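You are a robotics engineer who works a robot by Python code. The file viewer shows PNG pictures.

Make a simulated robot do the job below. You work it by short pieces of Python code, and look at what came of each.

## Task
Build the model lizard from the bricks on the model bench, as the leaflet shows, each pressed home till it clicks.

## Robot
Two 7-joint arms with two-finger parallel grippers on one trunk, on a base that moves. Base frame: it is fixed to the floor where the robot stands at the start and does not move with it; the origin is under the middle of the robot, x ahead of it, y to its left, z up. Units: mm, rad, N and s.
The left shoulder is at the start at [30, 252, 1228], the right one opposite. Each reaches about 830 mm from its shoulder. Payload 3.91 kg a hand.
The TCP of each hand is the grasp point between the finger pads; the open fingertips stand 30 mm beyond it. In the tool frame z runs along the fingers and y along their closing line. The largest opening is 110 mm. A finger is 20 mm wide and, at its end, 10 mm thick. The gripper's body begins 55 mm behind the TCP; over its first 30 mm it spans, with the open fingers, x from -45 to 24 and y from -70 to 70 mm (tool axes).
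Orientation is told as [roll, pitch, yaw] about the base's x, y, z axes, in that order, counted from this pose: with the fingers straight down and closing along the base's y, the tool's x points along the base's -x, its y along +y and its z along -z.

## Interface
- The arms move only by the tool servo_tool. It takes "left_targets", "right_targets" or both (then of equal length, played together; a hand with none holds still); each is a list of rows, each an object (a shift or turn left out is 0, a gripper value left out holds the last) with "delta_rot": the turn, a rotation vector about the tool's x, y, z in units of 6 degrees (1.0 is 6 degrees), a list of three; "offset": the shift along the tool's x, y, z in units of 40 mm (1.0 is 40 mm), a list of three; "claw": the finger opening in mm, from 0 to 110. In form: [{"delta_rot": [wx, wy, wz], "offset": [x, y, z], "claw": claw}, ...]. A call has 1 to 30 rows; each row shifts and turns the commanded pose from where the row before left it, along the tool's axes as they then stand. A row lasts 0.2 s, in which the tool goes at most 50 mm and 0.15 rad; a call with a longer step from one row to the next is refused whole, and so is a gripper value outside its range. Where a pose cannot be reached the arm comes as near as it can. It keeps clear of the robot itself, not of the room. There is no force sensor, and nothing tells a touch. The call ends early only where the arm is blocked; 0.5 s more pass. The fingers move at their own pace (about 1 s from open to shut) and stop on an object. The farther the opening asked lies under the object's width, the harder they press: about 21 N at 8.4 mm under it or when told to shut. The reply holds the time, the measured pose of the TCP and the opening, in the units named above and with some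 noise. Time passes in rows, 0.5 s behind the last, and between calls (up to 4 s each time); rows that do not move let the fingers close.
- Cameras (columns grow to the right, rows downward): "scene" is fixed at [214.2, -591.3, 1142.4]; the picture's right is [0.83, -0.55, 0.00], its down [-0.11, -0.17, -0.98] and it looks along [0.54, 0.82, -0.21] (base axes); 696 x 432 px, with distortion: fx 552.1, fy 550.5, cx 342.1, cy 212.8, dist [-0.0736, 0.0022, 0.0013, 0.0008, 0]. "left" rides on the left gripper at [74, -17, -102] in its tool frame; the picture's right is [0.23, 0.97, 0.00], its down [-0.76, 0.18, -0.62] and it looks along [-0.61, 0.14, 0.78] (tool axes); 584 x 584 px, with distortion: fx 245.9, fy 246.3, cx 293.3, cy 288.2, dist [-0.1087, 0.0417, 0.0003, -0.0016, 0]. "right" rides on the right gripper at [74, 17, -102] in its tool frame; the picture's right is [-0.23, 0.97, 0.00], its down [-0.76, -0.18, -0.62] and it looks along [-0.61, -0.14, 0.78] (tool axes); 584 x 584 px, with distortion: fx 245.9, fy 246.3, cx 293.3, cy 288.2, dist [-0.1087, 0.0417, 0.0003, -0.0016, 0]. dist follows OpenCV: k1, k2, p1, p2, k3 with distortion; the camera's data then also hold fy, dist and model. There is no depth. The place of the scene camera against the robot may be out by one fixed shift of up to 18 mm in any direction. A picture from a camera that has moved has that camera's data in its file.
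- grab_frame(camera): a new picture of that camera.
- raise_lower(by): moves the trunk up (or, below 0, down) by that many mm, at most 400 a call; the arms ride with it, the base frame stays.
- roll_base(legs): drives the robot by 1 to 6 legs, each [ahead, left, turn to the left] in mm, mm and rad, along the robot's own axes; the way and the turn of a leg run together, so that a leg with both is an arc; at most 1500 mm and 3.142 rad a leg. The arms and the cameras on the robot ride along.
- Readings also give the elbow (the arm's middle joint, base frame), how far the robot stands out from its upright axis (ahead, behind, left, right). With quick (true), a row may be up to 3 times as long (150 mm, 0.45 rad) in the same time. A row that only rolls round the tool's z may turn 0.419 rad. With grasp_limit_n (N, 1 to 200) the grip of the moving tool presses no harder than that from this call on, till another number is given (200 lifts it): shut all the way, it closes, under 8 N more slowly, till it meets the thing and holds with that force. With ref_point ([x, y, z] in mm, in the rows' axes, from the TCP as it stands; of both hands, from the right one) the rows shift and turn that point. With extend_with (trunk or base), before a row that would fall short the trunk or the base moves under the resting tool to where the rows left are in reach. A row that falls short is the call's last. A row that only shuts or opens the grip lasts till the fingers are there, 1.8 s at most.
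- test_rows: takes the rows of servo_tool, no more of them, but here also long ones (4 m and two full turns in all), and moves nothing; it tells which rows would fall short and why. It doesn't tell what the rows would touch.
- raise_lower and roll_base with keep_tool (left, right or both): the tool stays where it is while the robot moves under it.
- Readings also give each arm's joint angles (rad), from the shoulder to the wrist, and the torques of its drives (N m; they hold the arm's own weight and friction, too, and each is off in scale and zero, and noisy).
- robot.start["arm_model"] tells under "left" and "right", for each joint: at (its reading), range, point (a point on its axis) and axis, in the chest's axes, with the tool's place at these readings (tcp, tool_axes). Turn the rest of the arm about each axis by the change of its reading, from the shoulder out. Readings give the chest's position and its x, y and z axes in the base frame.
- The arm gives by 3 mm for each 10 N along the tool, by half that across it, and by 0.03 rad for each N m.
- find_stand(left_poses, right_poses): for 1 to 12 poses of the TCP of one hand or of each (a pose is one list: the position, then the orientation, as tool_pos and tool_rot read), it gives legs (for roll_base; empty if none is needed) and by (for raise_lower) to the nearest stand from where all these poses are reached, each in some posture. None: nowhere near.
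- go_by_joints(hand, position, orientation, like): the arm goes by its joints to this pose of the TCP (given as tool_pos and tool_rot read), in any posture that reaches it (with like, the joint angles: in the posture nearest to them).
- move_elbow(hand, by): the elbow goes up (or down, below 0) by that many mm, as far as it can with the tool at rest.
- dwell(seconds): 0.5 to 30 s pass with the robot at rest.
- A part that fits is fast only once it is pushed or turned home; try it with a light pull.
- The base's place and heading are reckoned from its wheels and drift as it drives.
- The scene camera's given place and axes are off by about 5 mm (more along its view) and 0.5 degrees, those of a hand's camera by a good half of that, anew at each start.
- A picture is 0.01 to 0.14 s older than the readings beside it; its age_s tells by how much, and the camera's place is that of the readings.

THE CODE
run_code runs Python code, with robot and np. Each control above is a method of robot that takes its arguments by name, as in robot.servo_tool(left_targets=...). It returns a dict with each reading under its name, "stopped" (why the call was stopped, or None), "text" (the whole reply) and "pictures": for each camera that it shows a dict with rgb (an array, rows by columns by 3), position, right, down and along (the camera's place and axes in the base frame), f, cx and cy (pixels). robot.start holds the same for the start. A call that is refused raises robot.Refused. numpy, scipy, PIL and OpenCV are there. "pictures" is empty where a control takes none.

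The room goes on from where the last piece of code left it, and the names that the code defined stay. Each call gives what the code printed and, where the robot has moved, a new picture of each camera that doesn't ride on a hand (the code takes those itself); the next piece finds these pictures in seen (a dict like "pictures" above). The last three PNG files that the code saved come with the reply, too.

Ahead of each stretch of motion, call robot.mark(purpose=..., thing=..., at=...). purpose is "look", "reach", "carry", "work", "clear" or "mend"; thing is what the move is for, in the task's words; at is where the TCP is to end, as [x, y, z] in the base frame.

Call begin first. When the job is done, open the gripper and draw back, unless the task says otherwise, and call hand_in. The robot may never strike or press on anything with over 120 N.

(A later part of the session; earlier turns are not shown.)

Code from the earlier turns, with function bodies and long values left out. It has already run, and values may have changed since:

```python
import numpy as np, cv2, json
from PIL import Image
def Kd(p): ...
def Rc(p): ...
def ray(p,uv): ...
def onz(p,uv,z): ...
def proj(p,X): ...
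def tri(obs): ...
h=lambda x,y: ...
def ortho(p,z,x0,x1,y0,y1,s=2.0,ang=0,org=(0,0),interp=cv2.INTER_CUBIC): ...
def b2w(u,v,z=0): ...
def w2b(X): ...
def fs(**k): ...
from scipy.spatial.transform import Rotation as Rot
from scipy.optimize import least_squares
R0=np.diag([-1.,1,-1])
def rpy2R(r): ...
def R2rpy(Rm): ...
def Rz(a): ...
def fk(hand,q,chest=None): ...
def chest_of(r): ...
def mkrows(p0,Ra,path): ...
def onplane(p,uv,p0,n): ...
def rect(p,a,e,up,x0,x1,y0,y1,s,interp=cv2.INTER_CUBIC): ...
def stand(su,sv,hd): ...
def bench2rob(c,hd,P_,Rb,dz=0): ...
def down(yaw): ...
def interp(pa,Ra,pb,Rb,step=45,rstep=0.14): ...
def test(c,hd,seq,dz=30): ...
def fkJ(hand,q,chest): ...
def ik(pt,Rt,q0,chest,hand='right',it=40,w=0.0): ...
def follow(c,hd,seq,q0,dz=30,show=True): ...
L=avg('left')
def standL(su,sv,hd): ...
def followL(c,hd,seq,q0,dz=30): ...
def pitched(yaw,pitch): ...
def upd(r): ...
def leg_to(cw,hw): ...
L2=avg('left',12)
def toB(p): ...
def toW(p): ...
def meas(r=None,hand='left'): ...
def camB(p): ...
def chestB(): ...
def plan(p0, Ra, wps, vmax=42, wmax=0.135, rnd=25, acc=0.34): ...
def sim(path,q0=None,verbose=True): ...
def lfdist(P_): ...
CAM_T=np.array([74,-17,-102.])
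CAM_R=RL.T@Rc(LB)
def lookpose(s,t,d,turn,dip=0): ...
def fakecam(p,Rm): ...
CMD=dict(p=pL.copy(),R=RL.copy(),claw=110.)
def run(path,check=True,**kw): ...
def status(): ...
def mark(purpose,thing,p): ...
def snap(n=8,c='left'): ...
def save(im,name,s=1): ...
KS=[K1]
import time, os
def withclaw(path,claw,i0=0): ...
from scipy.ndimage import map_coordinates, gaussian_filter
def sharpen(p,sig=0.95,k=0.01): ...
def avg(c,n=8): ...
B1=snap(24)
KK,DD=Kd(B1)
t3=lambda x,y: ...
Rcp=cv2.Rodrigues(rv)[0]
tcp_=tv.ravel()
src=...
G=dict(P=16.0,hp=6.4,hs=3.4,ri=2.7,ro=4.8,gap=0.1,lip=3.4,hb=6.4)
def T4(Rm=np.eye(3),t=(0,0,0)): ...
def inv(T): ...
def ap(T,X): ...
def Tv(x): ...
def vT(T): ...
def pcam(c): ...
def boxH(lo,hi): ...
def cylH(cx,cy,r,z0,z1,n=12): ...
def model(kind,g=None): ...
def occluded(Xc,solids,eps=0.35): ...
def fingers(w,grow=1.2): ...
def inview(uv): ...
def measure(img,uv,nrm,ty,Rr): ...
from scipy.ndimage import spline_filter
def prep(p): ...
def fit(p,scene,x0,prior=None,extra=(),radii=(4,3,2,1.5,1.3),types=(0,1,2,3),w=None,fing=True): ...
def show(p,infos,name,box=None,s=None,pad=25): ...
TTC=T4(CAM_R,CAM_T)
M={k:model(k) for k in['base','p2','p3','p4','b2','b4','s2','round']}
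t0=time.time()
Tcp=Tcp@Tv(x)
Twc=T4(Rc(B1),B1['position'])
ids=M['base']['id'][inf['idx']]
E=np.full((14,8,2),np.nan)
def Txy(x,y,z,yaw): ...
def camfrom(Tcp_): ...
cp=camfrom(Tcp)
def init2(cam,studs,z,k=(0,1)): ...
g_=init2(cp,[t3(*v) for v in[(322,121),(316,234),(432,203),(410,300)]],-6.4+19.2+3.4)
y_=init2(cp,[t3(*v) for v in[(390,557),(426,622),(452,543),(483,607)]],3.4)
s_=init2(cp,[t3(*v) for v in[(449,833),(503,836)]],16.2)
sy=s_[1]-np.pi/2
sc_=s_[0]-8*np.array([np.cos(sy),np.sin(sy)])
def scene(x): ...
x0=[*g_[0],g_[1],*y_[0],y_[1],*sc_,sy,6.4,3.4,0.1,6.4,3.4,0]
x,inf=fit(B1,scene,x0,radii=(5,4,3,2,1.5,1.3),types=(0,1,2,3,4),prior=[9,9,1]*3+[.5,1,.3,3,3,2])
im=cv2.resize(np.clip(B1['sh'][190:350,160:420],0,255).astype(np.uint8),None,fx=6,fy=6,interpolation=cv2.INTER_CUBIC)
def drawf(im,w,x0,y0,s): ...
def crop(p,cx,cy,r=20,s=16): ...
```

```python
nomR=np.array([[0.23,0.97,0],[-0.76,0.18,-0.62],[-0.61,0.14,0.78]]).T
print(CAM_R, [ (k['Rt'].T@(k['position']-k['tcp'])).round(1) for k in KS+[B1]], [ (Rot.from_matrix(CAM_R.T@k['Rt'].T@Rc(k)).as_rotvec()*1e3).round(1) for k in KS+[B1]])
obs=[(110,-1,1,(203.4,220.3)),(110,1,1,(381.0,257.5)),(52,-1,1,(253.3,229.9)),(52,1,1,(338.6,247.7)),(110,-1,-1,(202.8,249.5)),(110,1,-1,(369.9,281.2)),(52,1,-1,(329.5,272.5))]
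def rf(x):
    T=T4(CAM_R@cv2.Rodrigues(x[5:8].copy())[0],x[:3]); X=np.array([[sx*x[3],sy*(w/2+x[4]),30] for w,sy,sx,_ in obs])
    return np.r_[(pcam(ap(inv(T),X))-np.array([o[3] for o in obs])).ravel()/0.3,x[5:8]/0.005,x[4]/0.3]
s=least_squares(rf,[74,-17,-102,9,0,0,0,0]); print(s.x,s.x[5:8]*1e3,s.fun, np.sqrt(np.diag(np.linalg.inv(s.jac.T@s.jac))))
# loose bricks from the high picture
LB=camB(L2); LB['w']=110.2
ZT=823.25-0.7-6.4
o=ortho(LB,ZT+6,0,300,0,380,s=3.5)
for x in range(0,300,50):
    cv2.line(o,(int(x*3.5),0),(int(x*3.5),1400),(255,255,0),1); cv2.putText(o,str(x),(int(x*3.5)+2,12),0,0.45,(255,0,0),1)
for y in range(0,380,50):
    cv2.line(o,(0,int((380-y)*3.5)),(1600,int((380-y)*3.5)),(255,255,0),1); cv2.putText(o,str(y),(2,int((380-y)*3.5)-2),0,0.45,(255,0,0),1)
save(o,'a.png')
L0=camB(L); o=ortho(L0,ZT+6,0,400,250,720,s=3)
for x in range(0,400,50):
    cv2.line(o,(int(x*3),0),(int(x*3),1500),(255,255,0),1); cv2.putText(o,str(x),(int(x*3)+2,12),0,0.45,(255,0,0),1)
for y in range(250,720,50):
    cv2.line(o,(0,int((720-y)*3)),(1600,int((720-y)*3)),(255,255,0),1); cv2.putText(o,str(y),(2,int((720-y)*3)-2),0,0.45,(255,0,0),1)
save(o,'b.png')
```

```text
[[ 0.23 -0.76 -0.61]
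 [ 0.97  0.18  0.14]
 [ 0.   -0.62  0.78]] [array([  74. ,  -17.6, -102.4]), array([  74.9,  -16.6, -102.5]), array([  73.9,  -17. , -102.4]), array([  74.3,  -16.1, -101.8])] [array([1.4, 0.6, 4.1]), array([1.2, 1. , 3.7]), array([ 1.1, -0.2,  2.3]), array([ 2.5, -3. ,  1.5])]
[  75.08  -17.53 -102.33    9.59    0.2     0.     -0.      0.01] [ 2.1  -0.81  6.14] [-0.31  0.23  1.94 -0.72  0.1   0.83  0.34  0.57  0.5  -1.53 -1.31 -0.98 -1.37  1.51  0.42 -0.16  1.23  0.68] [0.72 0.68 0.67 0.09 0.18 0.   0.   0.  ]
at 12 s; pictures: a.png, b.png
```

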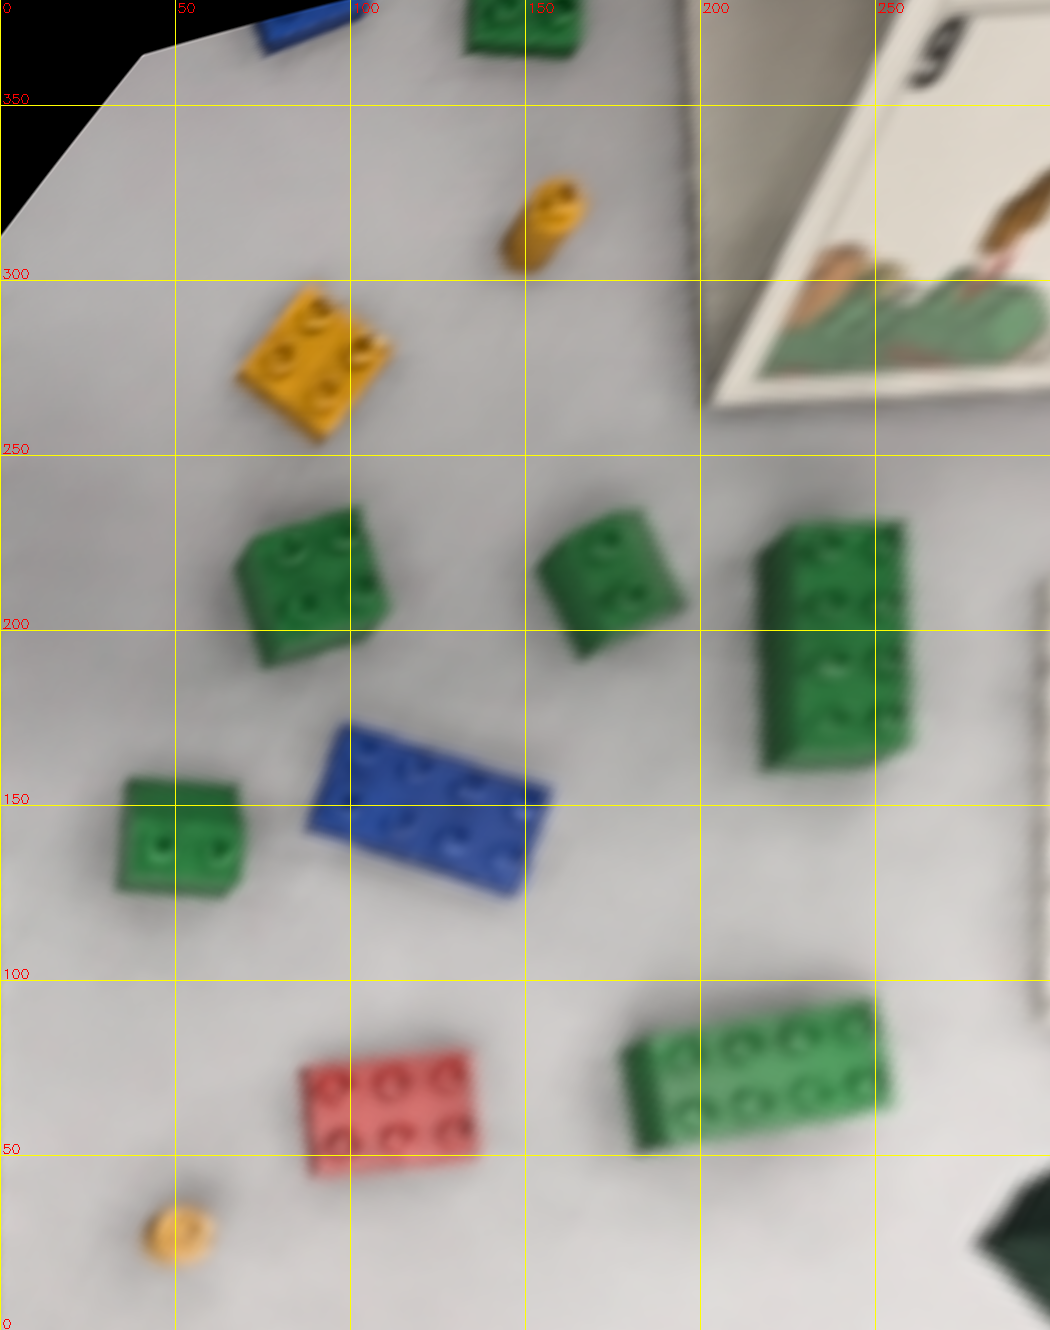

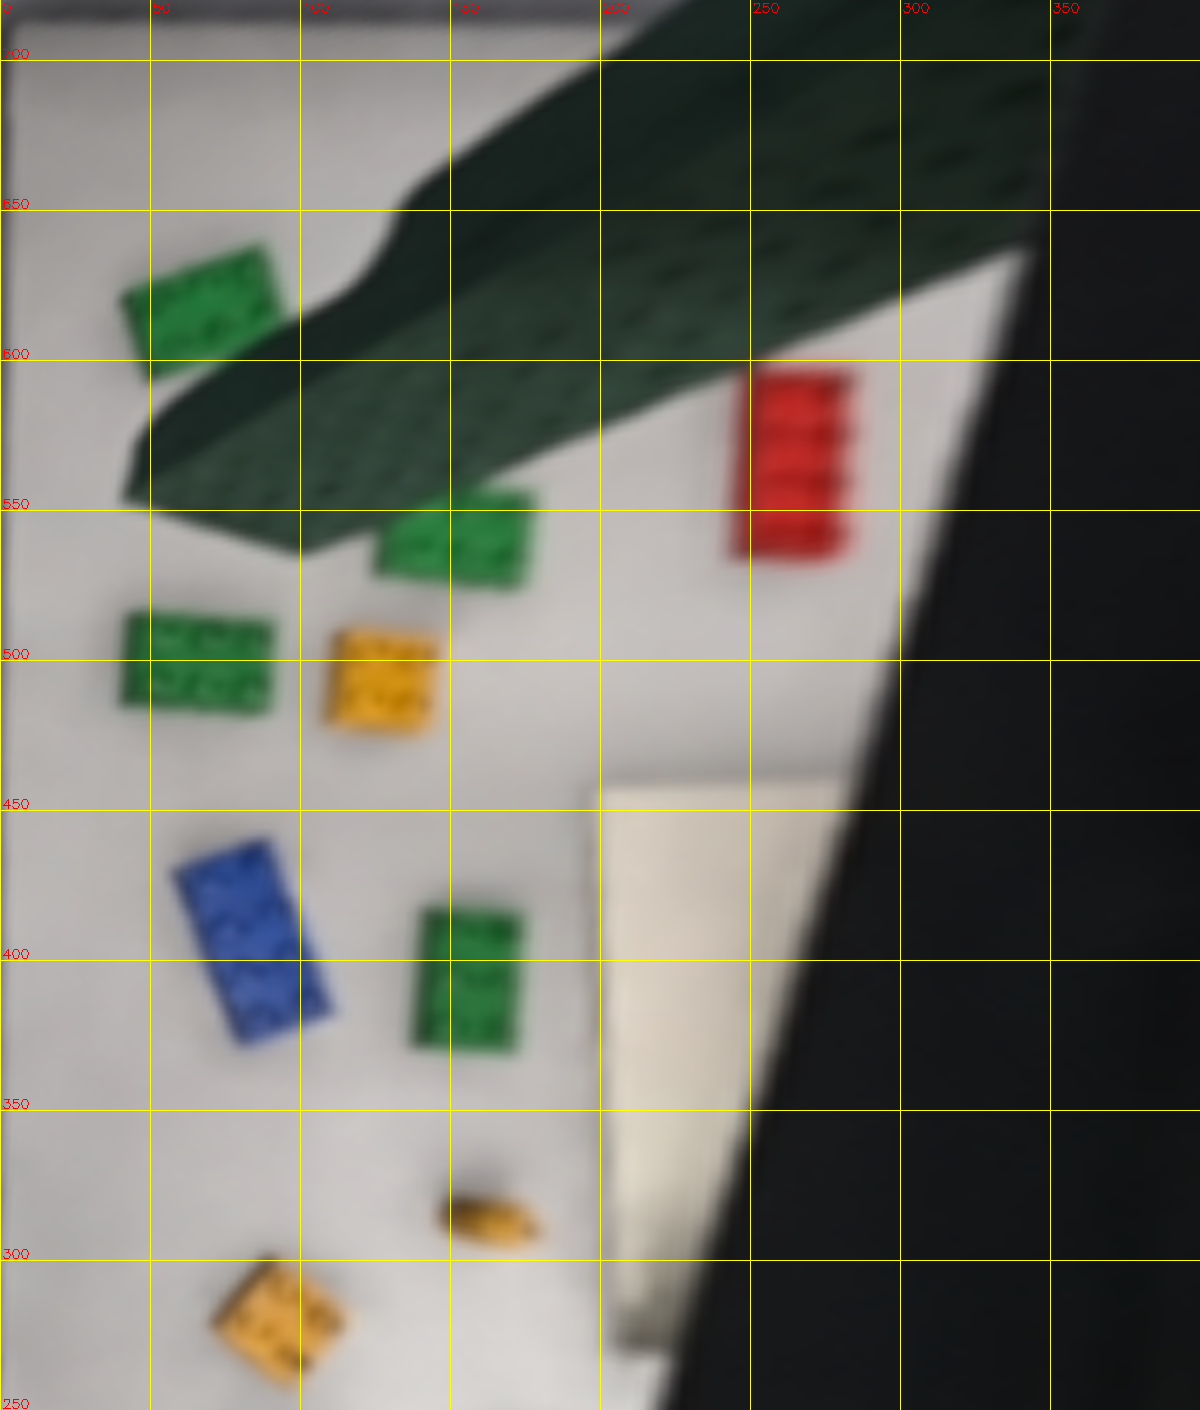

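```python
TTC=T4(CAM_R@cv2.Rodrigues(s.x[5:8].copy())[0],s.x[:3])
NOM=T4(CAM_R@cv2.Rodrigues(np.array([1.3,0,2.4])*1e-3)[0],[74.3,-16.8,-102.2])   # mean given mount
def tool_est(p):
    A=T4(p['Rt'],p['tcp']); B=T4(Rc(p),p['position'])@inv(NOM); return A@Tv(0.5*vT(inv(A)@B))
G.update(hs=4.2,gap=0.2,lip=5.5,hp=6.4)
M={k:model(k) for k in['base','p2','p3','p4','b2','b4','s2','round']}
x,inf=fit(B1,lambda x:[(M['base'],Tcp@T4(t=[0,0,-.8])@Tv(x))],[0]*6); Tcp=Tcp@T4(t=[0,0,-.8])@Tv(x); B1['Tcp']=Tcp
TWP=tool_est(B1)@TTC@Tcp; print(vT(TWP)*[1,1,1,1e3,1e3,1e3])
TWP=Txy(*TWP[:3,3],vT(TWP)[5]); ZT=TWP[2,3]-6.4
d=np.radians
BR=dict(bp2=['p4',122.5,148.5,d(-17.5)],bp1=['p4',82,405,d(-68)],rp2=['p3',111,62,d(5)],yp3=['p2',90,276,d(-39)],gb1=['b2',87,209,d(17)],gs1=['s2',174,211,d(203)],gs2=['s2',51,141,d(-93)],gB1=['b4',232,192,d(93)],gB2=['b4',212,69,d(10)],yr1=['round',150,309,0],yr2=['round',50,28,0],gp4=['p3',154,393,d(86)],gp3=['p3',65,499,d(-4)],yp2=['p2',127,492,d(-5)],gp2=['p3',150,541,d(-7)],gp1=['p3',67,615,d(20)],yp1=['p2',155,603,0],rp1=['p4',263,564,d(87)],os=['s2',335,535,0])
for k,kind,v in [('gb2','b2',(45.38,-45.29,-0.36)),('yp4','p2',(115.64,-47.31,0.43)),('gs3','s2',(174.58,-38.43,0.1))]:
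    T=TWP@Txy(v[0],v[1],0,v[2]); BR[k]=[kind,T[0,3],T[1,3],vT(T)[5]]
print(ZT,BR['gb2'],BR['yp4'],BR['gs3'])
tp=np.array([122.5,148.5,ZT+30+30])
path=withclaw(plan(CMD['p'],CMD['R'],[([180,150,890],down(-14)),(tp,down(-17.5))]),46); sim(path)
mark('reach','blue 2x4 plate',[122.5,148.5,ZT+34])
run(path); status()
A1=snap(16); save(prep(A1)['sh'][:360],'a.png',3)
```

```text
[296.62  90.18 822.69   0.87  -5.   -19.97]
816.2918409393718 ['b2', np.float64(341.08404884573), np.float64(43.98829211566107), np.float64(-0.3799741136956513)] ['p2', np.float64(411.2896886367678), np.float64(40.56540714373252), np.float64(0.4100258863043473)] ['s2', np.float64(470.3952898584605), np.float64(48.26643981618864), np.float64(0.08002588630434704)]
q [ 0.99  1.52 -1.62  2.3   0.99 -1.06  1.4 ] worst 0 clear 131 margin 0.21 elbow [ 132.  410. 1230.]
t 14.6 tcp [119.48 150.08 875.9 ] err [-3.02  1.58 -0.39] rot err mrad [-1.8 -5.7  2.5] w 45.6 q [ 0.93  1.53 -1.56  2.32  0.98 -1.06  1.41] tq [ 4.86  8.24  4.43  3.51  0.08 -0.24 -0.06] elbow [ 129.  411. 1231.] chest [ 218.3 -214.1 1262.7]
at 15 s; pictures: scene, a.png
```

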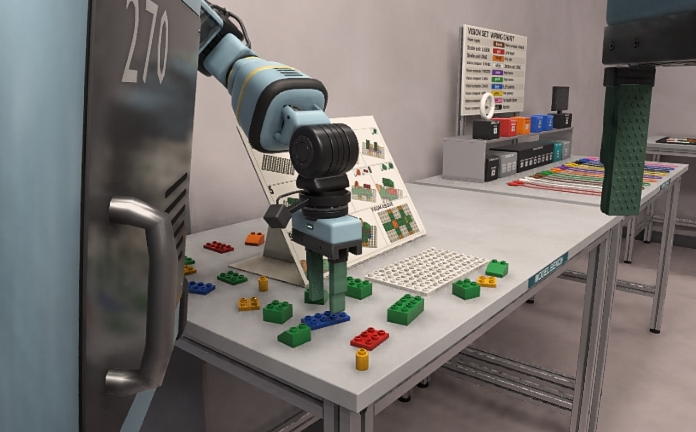

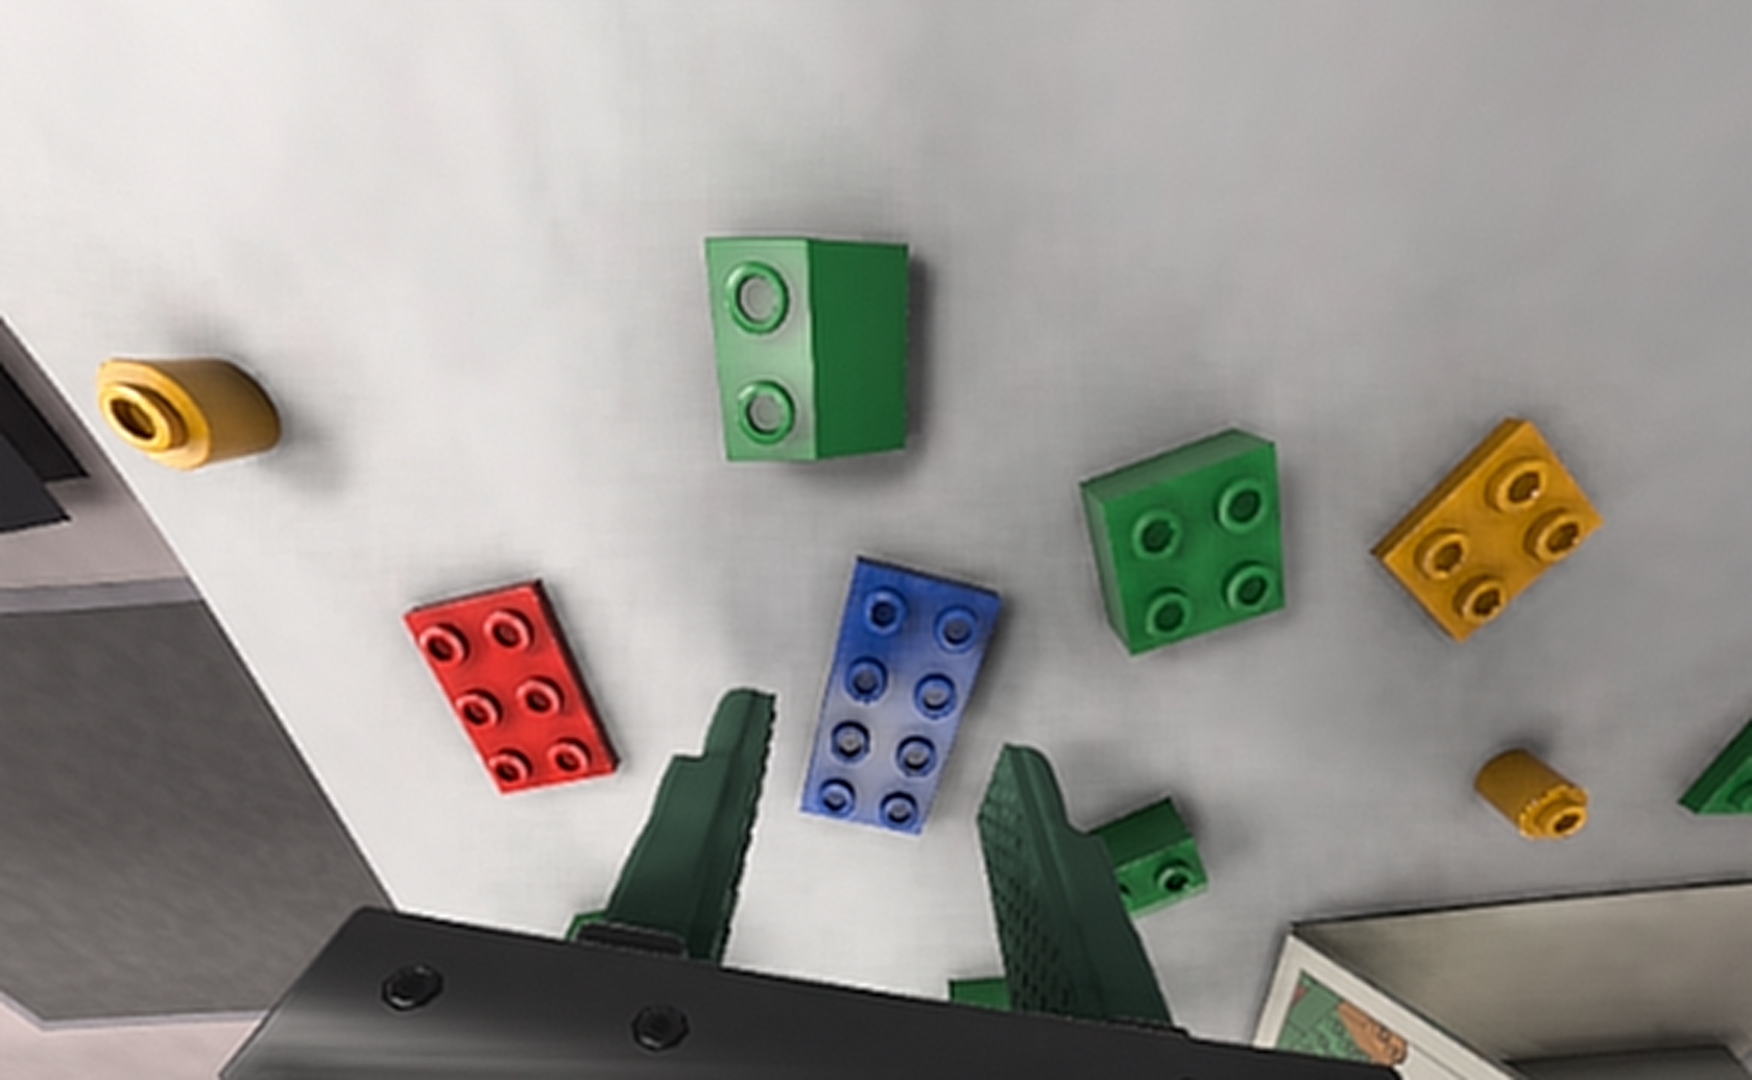

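```python
def Tb(k): b=BR[k]; return Txy(b[1],b[2],ZT,b[3])
def survey(p,keys,name='a.png',radii=(6,4,3,2,1.5,1.3),update=True,verbose=True):
    Twt=tool_est(p); Tcw0=inv(Twt@TTC); c0=np.r_[Twt[:2,3],ZT]
    def Tcw(x): return Tcw0@T4(t=c0)@Tv([0,0,x[0],x[1],x[2],0])@T4(t=-c0)
    def scene(x): return [(M[BR[k][0]],Tcw(x)@Txy(x[3+3*i],x[4+3*i],ZT,x[5+3*i])) for i,k in enumerate(keys)]
    x0=np.r_[0,0,0,np.concatenate([BR[k][1:] for k in keys])]
    pr=lambda a,b:[a,b,b]+sum([[10,10,1e-4 if BR[k][0]=='round' else 1] for k in keys],[])
    x,inf=fit(p,scene,x0,prior=pr(0.01,1e-5),radii=radii[:3])
    x,inf=fit(p,scene,x,prior=pr(0.5,0.001),radii=radii[3:])
    if verbose:
        print('plane dz %.2f tilt'%x[0],x[1:3]*1e3,'sd',inf['sd'][:3]*[1,1e3,1e3],'mad %.2f'%inf['mad'])
        for i,k in enumerate(keys):
            m=(inf['oi']==i)&(inf['wt']>.2); print(k,x[3+3*i:5+3*i],'yaw %.1f'%np.degrees(x[5+3*i]),'n',m.sum(),'mad %.2f'%(np.median(abs(inf['r'][m])) if m.any() else 9),'moved',x[3+3*i:5+3*i]-x0[3+3*i:5+3*i])
    if update:
        for i,k in enumerate(keys): BR[k][1:]=list(x[3+3*i:6+3*i])
    if name: show(p,[inf],name)
    p['Twt']=inv(Tcw(x))@inv(TTC); p['Tcw']=Tcw(x)
    return inf
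keys=['bp2','rp2','gs2','gb1','yp3','yr1','yr2']
inf=survey(A1,keys)
print(vT(A1['Twt'])[:3],Rot.from_matrix(A1['Twt'][:3,:3]@CMD['R'].T).as_rotvec()*1e3)
# shape check
def scene(x):
    g=dict(G,hp=x[0],hs=x[1],gap=x[2],ri=x[3]); T=A1['Tcw']@T4(t=[120,150,ZT])@Tv([0,0,x[4],x[5],x[6],0])@T4(t=[-120,-150,-ZT])
    return [(model(BR[k][0],g),T@Txy(x[7+3*i],x[8+3*i],ZT,x[9+3*i])) for i,k in enumerate(keys[:5])]
x,inf=fit(A1,scene,np.r_[6.4,4.2,.2,2.83,0,0,0,np.concatenate([BR[k][1:] for k in keys[:5]])],radii=(2,1.5,1.3)); print(x[:7],inf['sd'][:7],inf['mad'])
```

```text
plane dz 0.44 tilt [-1.04 -1.56] sd [0.11 0.79 0.88] mad 0.22
bp2 [121.22 151.69] yaw -18.8 n 215 mad 0.23 moved [-1.28  3.19]
rp2 [109.59  64.18] yaw 5.7 n 180 mad 0.15 moved [-1.41  2.18]
gs2 [ 50.06 141.89] yaw -84.1 n 51 mad 0.70 moved [-0.94  0.89]
gb1 [ 86.46 209.82] yaw 16.2 n 87 mad 0.19 moved [-0.54  0.82]
yp3 [ 88.84 275.97] yaw -38.6 n 66 mad 0.25 moved [-1.16 -0.03]
yr1 [147.77 310.42] yaw -0.0 n 24 mad 0.35 moved [-2.23  1.42]
yr2 [49.77 28.33] yaw 0.0 n 30 mad 0.74 moved [-0.23  0.33]
[119.39 149.67 876.14] [-1.07 -4.77  2.5 ]
[ 6.06  4.14  0.3   2.81  1.34  0.   -0.  ] [0.08 0.07 0.04 0.02 0.34 0.   0.  ] 0.20096806027480857
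at 15 s; pictures: a.png
```

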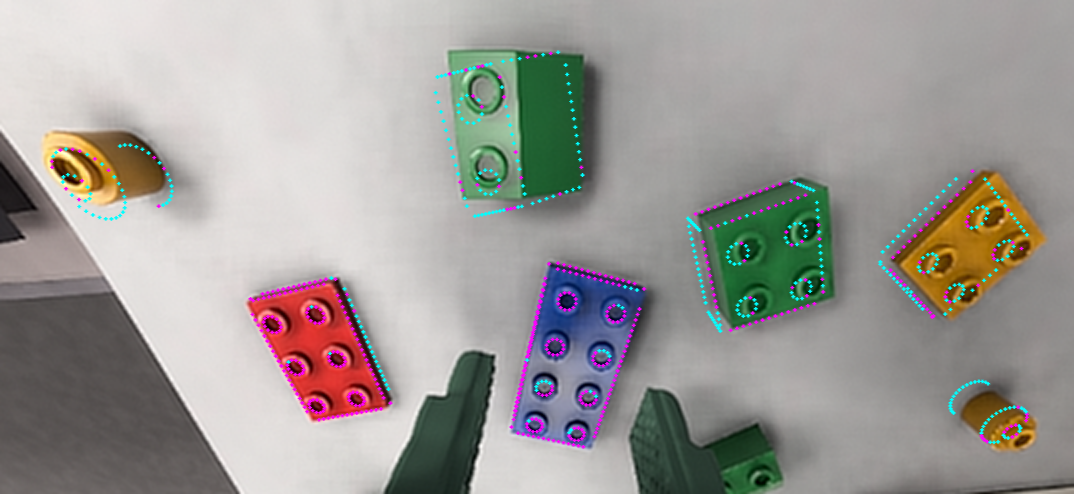

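```python
def coarse(p,m,Tco,rng=9,step=0.75,dyaw=8,ystep=2,others=(),w=None,ry=None):
    """search shifts in the object's own xy plane and yaw; returns better Tco"""
    if 'gx' not in p:
        im=p['rgb'].astype(np.float32); p['gx']=cv2.Sobel(im,cv2.CV_32F,1,0,ksize=3)/8; p['gy']=cv2.Sobel(im,cv2.CV_32F,0,1,ksize=3)/8
    Xc=ap(Tco,m['X']); ok=inview(pcam(Xc))&(m['ty']!=4)
    ok&=~occluded(Xc,[s+(Tco,0) for s in m['sol']]+fingers(p['w'] if w is None else w,2.5)+[s+(T,1.0) for mm,T in others for s in mm['sol']])
    X=m['X'][ok];Tn=m['T'][ok]; best=(-1,None); g=np.arange(-rng,rng+.01,step); ry=rng if ry is None else ry
    DX,DY=[a.ravel() for a in np.meshgrid(g,np.arange(-ry,ry+.01,step))]
    for a in np.radians(np.arange(-dyaw,dyaw+.01,ystep)) if m['kind']!='round' else [0]:
        T=Tco@Txy(0,0,0,a); Xc=ap(T,X); tg=pcam(Xc+0.2*Tn@T[:3,:3].T)-pcam(Xc); tg/=np.linalg.norm(tg,axis=1)[:,None]
        sh=DX[:,None]*Tco[:3,0]+DY[:,None]*Tco[:3,1]
        uv=pcam((Xc[None]+sh[:,None]).reshape(-1,3)).reshape(len(DX),-1,2).astype(np.float32)
        gx=cv2.remap(p['gx'],uv[...,0],uv[...,1],cv2.INTER_LINEAR); gy=cv2.remap(p['gy'],uv[...,0],uv[...,1],cv2.INTER_LINEAR)
        gn=np.linalg.norm(-gx*tg[None,:,1,None]+gy*tg[None,:,0,None],axis=2)
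        sc=np.sqrt(gn).mean(1); i=sc.argmax()
        if sc[i]>best[0]: best=(sc[i],Tco@Txy(DX[i],DY[i],0,a))
    return best[1]
def survey(p,keys,name='a.png',rng=9,dyaw=10,verbose=True,zs=0.6):
    Twt=tool_est(p); Tcw0=inv(Twt@TTC); c0=np.r_[Twt[:2,3],ZT]
    def Tcw(x): return Tcw0@T4(t=c0)@Tv([0,0,x[0],x[1],x[2],0])@T4(t=-c0)
    def scene(x): return [(M[BR[k][0]],Tcw(x)@Txy(x[3+3*i],x[4+3*i],ZT,x[5+3*i])) for i,k in enumerate(keys)]
    old=np.r_[0,0,0,np.concatenate([BR[k][1:] for k in keys])]; x0=old.copy()
    for i,k in enumerate(keys):
        T=inv(Tcw0)@coarse(p,M[BR[k][0]],Tcw0@Tb(k),rng=rng,dyaw=dyaw); x0[3+3*i:6+3*i]=T[0,3],T[1,3],np.arctan2(T[1,0],T[0,0])
    pr=lambda a,b:[a,b,b]+sum([[10,10,1e-4 if BR[k][0]=='round' else 1] for k in keys],[])
    x,inf=fit(p,scene,x0,prior=pr(zs,0.002),radii=(2.5,2,1.5,1.3))
    if verbose: print('plane dz %.2f tilt'%x[0],x[1:3]*1e3,'sd',inf['sd'][:3]*[1,1e3,1e3],'mad %.2f'%inf['mad'])
    for i,k in enumerate(keys):
        m=(inf['oi']==i)&(inf['wt']>.2); BR[k][1:]=list(x[3+3*i:6+3*i])
        if verbose: print(k,x[3+3*i:5+3*i],'yaw %.1f'%np.degrees(x[5+3*i]),'n',m.sum(),'mad %.2f'%(np.median(abs(inf['r'][m])) if m.any() else 9),'moved',x[3+3*i:5+3*i]-old[3+3*i:5+3*i])
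    if name: show(p,[inf],name)
    p['Twt']=inv(Tcw(x))@inv(TTC); p['Tcw']=Tcw(x)
    return inf
BR['gs2'][3]=d(-93)
inf=survey(A1,keys)
print(vT(A1['Twt'])[:3],Rot.from_matrix(A1['Twt'][:3,:3]@CMD['R'].T).as_rotvec()*1e3)
def scene(x):
    g=dict(G,hp=x[0],hs=x[1],gap=x[2],ri=x[3]); T=A1['Tcw']@T4(t=[120,150,ZT])@Tv([0,0,x[4],x[5],x[6],0])@T4(t=[-120,-150,-ZT])
    return [(model(BR[k][0],g),T@Txy(x[7+3*i],x[8+3*i],ZT,x[9+3*i])) for i,k in enumerate(keys)]
x,inf=fit(A1,scene,np.r_[6.4,4.2,.2,2.83,0,0,0,np.concatenate([BR[k][1:] for k in keys])],radii=(2,1.5,1.3),prior=[1]*7+[1,1,1]*5+[1,1,1e-4]*2); print(x[:7],x[5:7]*1e3,inf['sd'][:7],inf['mad'])
```

```text
plane dz 0.53 tilt [-1.38 -4.6 ] sd [0.08 0.82 1.11] mad 0.20
bp2 [121.2  151.69] yaw -18.8 n 215 mad 0.21 moved [-0.02  0.  ]
rp2 [109.57  64.23] yaw 5.7 n 180 mad 0.15 moved [-0.02  0.05]
gs2 [ 48.25 143.66] yaw -95.0 n 106 mad 0.26 moved [-1.8   1.78]
gb1 [ 85.56 212.95] yaw 16.3 n 155 mad 0.14 moved [-0.9   3.12]
yp3 [ 89.1  280.84] yaw -38.8 n 129 mad 0.17 moved [0.26 4.87]
yr1 [152.06 316.26] yaw -0.0 n 54 mad 0.47 moved [4.29 5.84]
yr2 [46.43 28.61] yaw 0.0 n 56 mad 0.41 moved [-3.34  0.28]
[119.57 149.65 876.04] [-0.72 -1.74  2.5 ]
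[6.14 4.3  0.26 2.85 0.94 0.   0.  ] [0.26 0.65] [0.03 0.04 0.02 0.01 0.19 0.   0.  ] 0.17709517392038085
at 15 s; pictures: a.png
```

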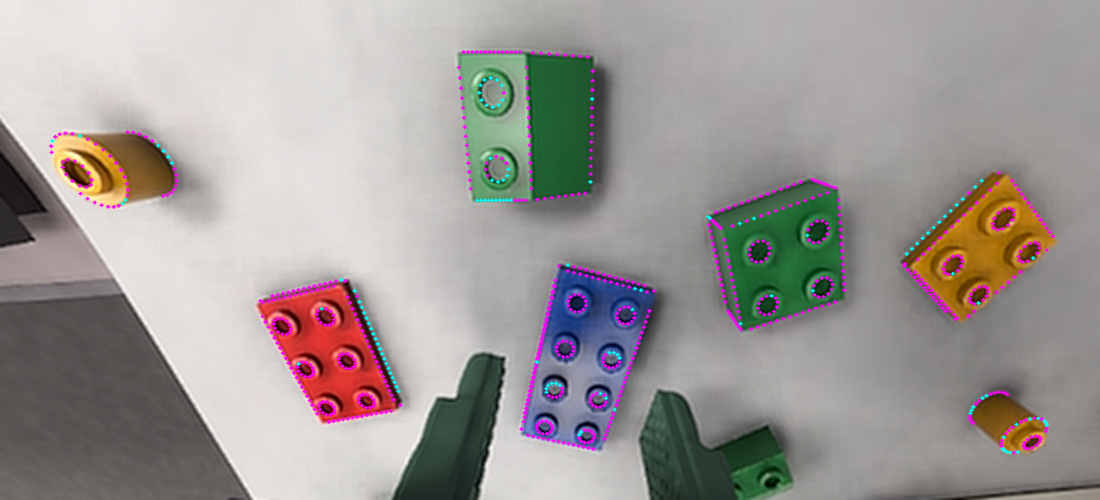

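```python
src2=src[src.index('def model('):src.index('def occluded')]
src2=src2.replace("    return dict(X=np.array(X)","    X=np.array(X);ty=np.array(ty);e=g.get('e',0)\n    if kind!='base':\n        X[ty==2,2]+=g.get('eb',e); X[ty==1,2]-=e\n        if kind=='round': sol[0]=cylH(0,0,r-0.15,g.get('eb',e),H-e,24)\n        else:\n            dd=sol[0][1].copy();dd[2]-=e;dd[5]-=g.get('eb',e)\n            if len(dd)>6: dd[6]-=e*sol[0][0][6,2]\n            sol[0]=(sol[0][0],dd)\n    return dict(X=np.array(X)")
src2=src2.replace("H=g['hp']*(1 if kind[0]=='p' else 3)","H=g['hp'] if kind[0]=='p' else g.get('H',19.2)").replace("H=3*g['hp'];studs=[(0,0)];r=Pp/2-g['gap']","H=g.get('H',19.2);studs=[(0,0)];r=g.get('rr',7.7)")
exec(src2)
def sceneA(x):
    g=dict(G,hp=x[0],hs=x[1],gap=x[2],ri=x[3],H=x[7],eb=x[8],e=x[9],rr=x[10]); T=A1['Tcw']@T4(t=[120,150,ZT])@Tv([0,0,x[4],x[5],x[6],0])@T4(t=[-120,-150,-ZT])
    return [(model(BR[k][0],g),T@Txy(x[11+3*i],x[12+3*i],ZT,x[13+3*i])) for i,k in enumerate(keys)]
for pr in ([1e-3,1,1,1,2,1,1,1e-3,1,1e-3,1],[1,1,1,1,2,1,1,1,1e-3,1e-3,1],[1,1,1,1,2,1,1,1,1,1e-3,1]):
    x,inf=fit(A1,sceneA,np.r_[6.4,4.3,.25,2.83,0,0,0,19.2,0.0,0.0,7.7,np.concatenate([BR[k][1:] for k in keys])],radii=(2,1.5,1.3),prior=pr+[1,1,1]*5+[1,1,1e-4]*2); print(x[:11],x[5:7]*1e3,inf['sd'][:11],inf['mad'])
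def sceneB(x):
    g=dict(G,hp=6.4,hs=x[9],gap=x[10],lip=x[12],sx=x[13],eb=x[14],H=x[15]); zb=-x[11]; T=Tcp@T4(t=[0,0,4.2-x[9]])
    return [(model('b2',g),T@Txy(x[0],x[1],zb,x[2])),(model('p2',g),T@Txy(x[3],x[4],zb,x[5])),(model('s2',g),T@Txy(x[6],x[7],zb,x[8])),(model('base',g),T)]
x,inf=fit(B1,sceneB,[45.38,-45.29,-0.36,115.64,-47.31,0.43,174.58,-38.43,0.1,4.2,.25,6.4,6,0.3,0.4,19.2],radii=(2.5,2,1.5,1.3),types=(0,1,2,3,4),prior=[9,9,1]*3+[1,.3,3,3,2,1,1e-3]); print(x[9:],inf['sd'][9:],inf['mad'])
save(np.hstack([crop(A1,170,228,42,9),crop(A1,495,176,42,9)]),'a.png')
```

```text
[ 6.4   4.36  0.26  2.85  0.63  0.    0.   19.2   1.03  0.    7.76] [0.26 0.23] [0.   0.04 0.02 0.01 0.18 0.   0.   0.   0.07 0.   0.03] 0.15905967184416436
[ 5.32  4.37  0.26  2.85  1.58  0.   -0.   18.31  0.    0.    7.73] [ 0.12 -1.02] [0.08 0.04 0.02 0.01 0.21 0.   0.   0.09 0.   0.   0.03] 0.1518682618059033
[ 5.76  4.37  0.25  2.85  1.15  0.   -0.   18.74  0.45  0.    7.73] [ 0.08 -0.85] [0.43 0.04 0.02 0.01 0.46 0.   0.   0.43 0.44 0.   0.03] 0.1546513732284649
[ 4.16  0.24  7.39  7.    0.33  0.73 19.2 ] [0.07 0.02 0.24 0.   0.11 0.11 0.  ] 0.125392587775523
at 15 s; pictures: a.png
```

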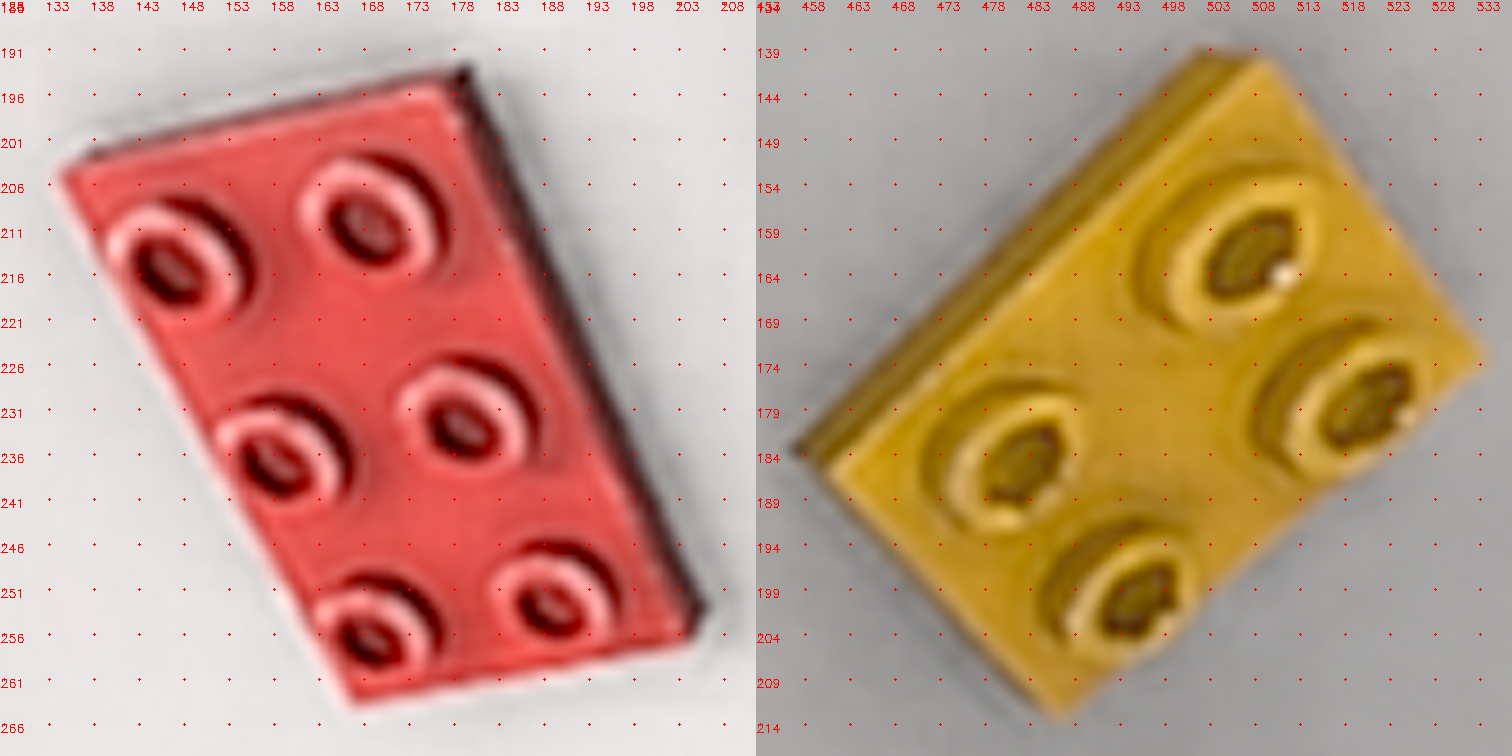

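```python
G.update(hs=4.0,e=0.33,eb=0.55,gap=0.25,ri=2.84,lip=6.8,rr=7.75,sx=0.2)
M={k:model(k) for k in['base','p2','p3','p4','b2','b4','s2','round']}
B1['Tcp']=Tcp=Tcp@T4(t=[0,0,.2]); TWP[2,3]+=0.2
inf=survey(A1,keys,name=None,rng=1.5,dyaw=2)
def Tcmd(): return T4(CMD['R'],CMD['p'])
def cmd_for(p,Twt_target):
    T=T4(p['cR'],p['cmd'])@inv(p['Twt'])@Twt_target; return T[:3,3],T[:3,:3]
def grasp_T(k,hf,dx=0,turn=0): return Tb(k)@T4(Rz(turn)@R0,[0,0,30+hf])@T4(t=[dx,0,0])
gp,gR=cmd_for(A1,grasp_T('bp2',3.4)); print(gp)
path=plan(CMD['p'],CMD['R'],[(gp+[0,0,16],gR),(gp,gR)],vmax=14,rnd=6,acc=0.4); print(len(path))
run(withclaw(path,42)); status()
A2=snap(12); inf=survey(A2,['bp2','rp2','gs2','gb1','yp3'],rng=2,dyaw=2)
def rel(T): v=vT(T); return np.r_[v[:3],v[3:]*1e3]
print('tool vs wanted',rel(inv(grasp_T('bp2',3.4))@A2['Twt']))
```

```text
plane dz 1.33 tilt [-1.1  -2.87] sd [0.08 0.79 1.09] mad 0.16
bp2 [120.87 151.72] yaw -18.8 n 216 mad 0.20 moved [-0.32  0.03]
rp2 [109.32  64.53] yaw 5.7 n 179 mad 0.14 moved [-0.24  0.3 ]
gs2 [ 48.21 143.8 ] yaw -95.1 n 106 mad 0.27 moved [-0.04  0.13]
gb1 [ 85.32 212.66] yaw 16.3 n 155 mad 0.13 moved [-0.24 -0.29]
yp3 [ 88.88 280.29] yaw -38.7 n 129 mad 0.11 moved [-0.22 -0.54]
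yr1 [151.49 315.5 ] yaw -0.0 n 54 mad 0.22 moved [-0.57 -0.76]
yr2 [46.39 29.28] yaw 0.0 n 56 mad 0.17 moved [-0.05  0.67]
[123.83 150.57 850.74]
4
t 15.7 tcp [123.52 150.89 850.6 ] err [-0.31  0.32 -0.14] rot err mrad [-2.6 -1.9 -2. ] w 41.5 q [ 0.9   1.49 -1.58  2.25  0.95 -1.02  1.38] tq [ 4.79  8.51  4.28  3.4   0.01 -0.07 -0.17] elbow [ 136.  405. 1219.] chest [ 218.4 -214.1 1262.7]
plane dz 0.29 tilt [-1.49 -2.39] sd [0.06 0.66 0.98] mad 0.16
bp2 [121.89 152.07] yaw -18.7 n 210 mad 0.21 moved [1.02 0.35]
rp2 [110.11  64.77] yaw 5.4 n 173 mad 0.13 moved [0.79 0.23]
gs2 [ 49.27 144.22] yaw -94.9 n 109 mad 0.22 moved [1.06 0.42]
gb1 [ 86.4  212.91] yaw 16.2 n 155 mad 0.15 moved [1.09 0.24]
yp3 [ 90.06 280.53] yaw -38.7 n 128 mad 0.15 moved [1.18 0.23]
tool vs wanted [-1.61 -0.45 -1.2   1.11  3.93  3.35]
at 16 s; pictures: scene, a.png
```

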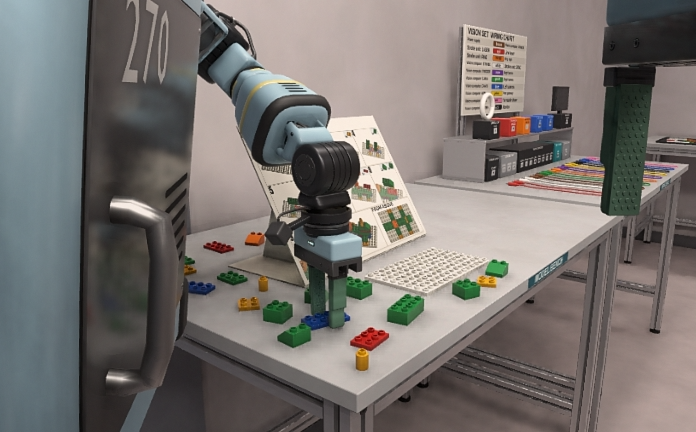

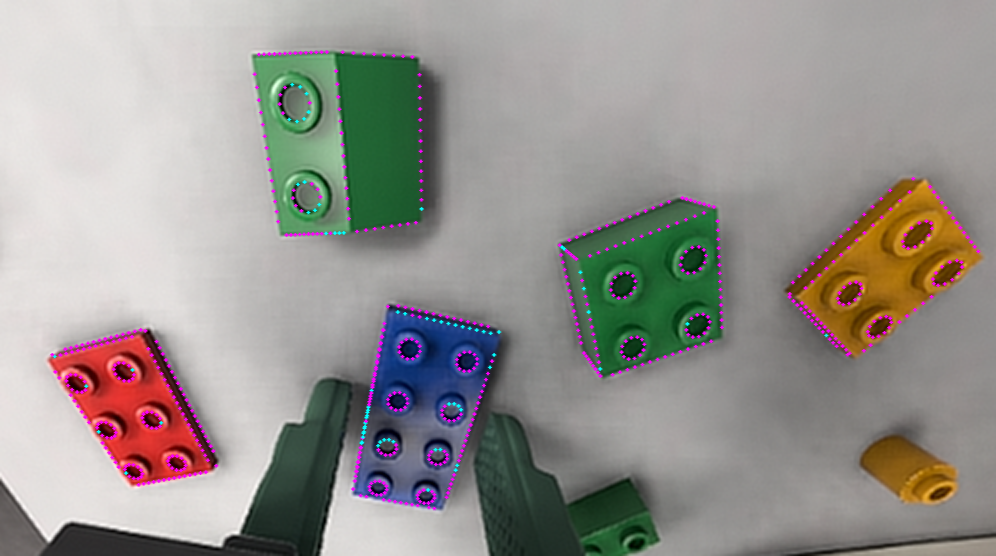

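```python
def relook(keys=('bp2','rp2','gs2','gb1','yp3')):
    p=snap(8); prep(p); Tcw=inv(A2['Twt']@TTC); c=inv(TTC)
    x,inf=fit(p,lambda x:[(M[BR[k][0]],c@inv(Tv(x))@inv(A2['Twt'])@Tb(k)) for k in keys],[0]*6,radii=(2.5,1.5,1.3)); print('vision shift (tool axes)',np.r_[x[:3],x[3:]*1e3],'cam read',p['position'])
relook()
for i in range(2):
    r=upd(robot.dwell(seconds=0.5)); status(); relook()
```

```text
vision shift (tool axes) [-0.02  0.01  0.02  0.34  0.69  0.01] cam read [ 47.29 159.68 954.1 ]
t 16.2 tcp [123.49 150.79 850.6 ] err [-0.34  0.22 -0.14] rot err mrad [-2.6 -1.9 -2. ] w 41.5 q [ 0.9   1.49 -1.58  2.25  0.95 -1.02  1.38] tq [ 5.29  9.38  4.37  3.67  0.06 -0.17 -0.15] elbow [ 136.  405. 1219.] chest [ 218.3 -214.1 1262.7]
vision shift (tool axes) [-0.18  0.17  0.29  0.55  1.21 -0.08] cam read [ 47.16 159.62 954.1 ]
t 16.7 tcp [123.49 150.79 850.7 ] err [-0.34  0.22 -0.04] rot err mrad [-2.6 -1.9 -2. ] w 41.5 q [ 0.9   1.49 -1.58  2.25  0.95 -1.02  1.38] tq [ 5.25  9.33  4.3   3.52  0.01 -0.18 -0.12] elbow [ 136.  405. 1219.] chest [ 218.3 -214.1 1262.7]
vision shift (tool axes) [-0.19  0.12  0.21  0.31  0.55  0.01] cam read [ 47.16 159.62 954.2 ]
at 17 s; pictures: scene
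```

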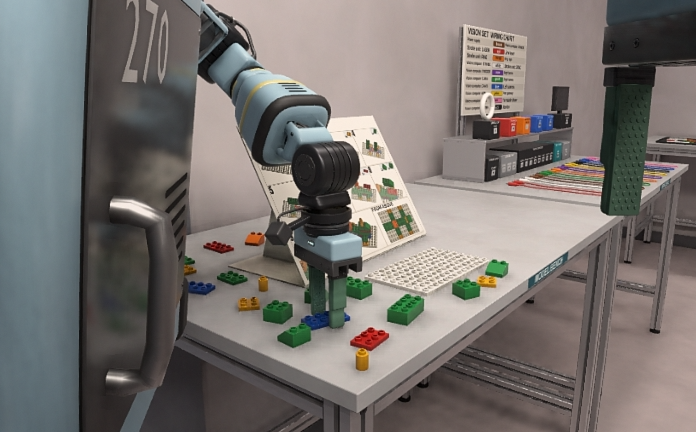

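```python
gp,gR=cmd_for(A2,grasp_T('bp2',3.0)); print(gp-CMD['p'])
run([(gp,gR,None),(gp,gR,None),(gp,gR,0)]); status()
A3=snap(12); inf=survey(A3,['bp2','rp2','gs2','gb1','yp3'],rng=2,dyaw=2)
print('tool vs wanted',rel(inv(grasp_T('bp2',3.0))@A3['Twt']))
```

```text
[-1.38  0.94 -1.6 ]
t 17.8 tcp [120.92 151.3  850.1 ] err [-1.53 -0.22  0.96] rot err mrad [-1.1 -0.3 -5.3] w 31.1 q [ 0.89  1.49 -1.58  2.25  0.94 -1.02  1.4 ] tq [ 4.89  8.29  4.06  3.6  -0.07 -0.14 -0.09] elbow [ 132.  405. 1217.] chest [ 217.9 -214.  1262.7]
plane dz 0.85 tilt [-0.83 -3.11] sd [0.06 0.65 0.97] mad 0.16
bp2 [121.89 151.71] yaw -18.7 n 159 mad 0.22 moved [-0.   -0.36]
rp2 [110.12  64.  ] yaw 5.5 n 173 mad 0.14 moved [ 0.01 -0.77]
gs2 [ 49.23 143.48] yaw -94.9 n 110 mad 0.20 moved [-0.04 -0.74]
gb1 [ 86.37 212.16] yaw 16.2 n 153 mad 0.15 moved [-0.04 -0.74]
yp3 [ 90.02 279.68] yaw -38.7 n 128 mad 0.13 moved [-0.04 -0.85]
tool vs wanted [ 0.64 -0.31  0.06 -0.47  2.43  3.24]
at 18 s; pictures: scene, a.png
```

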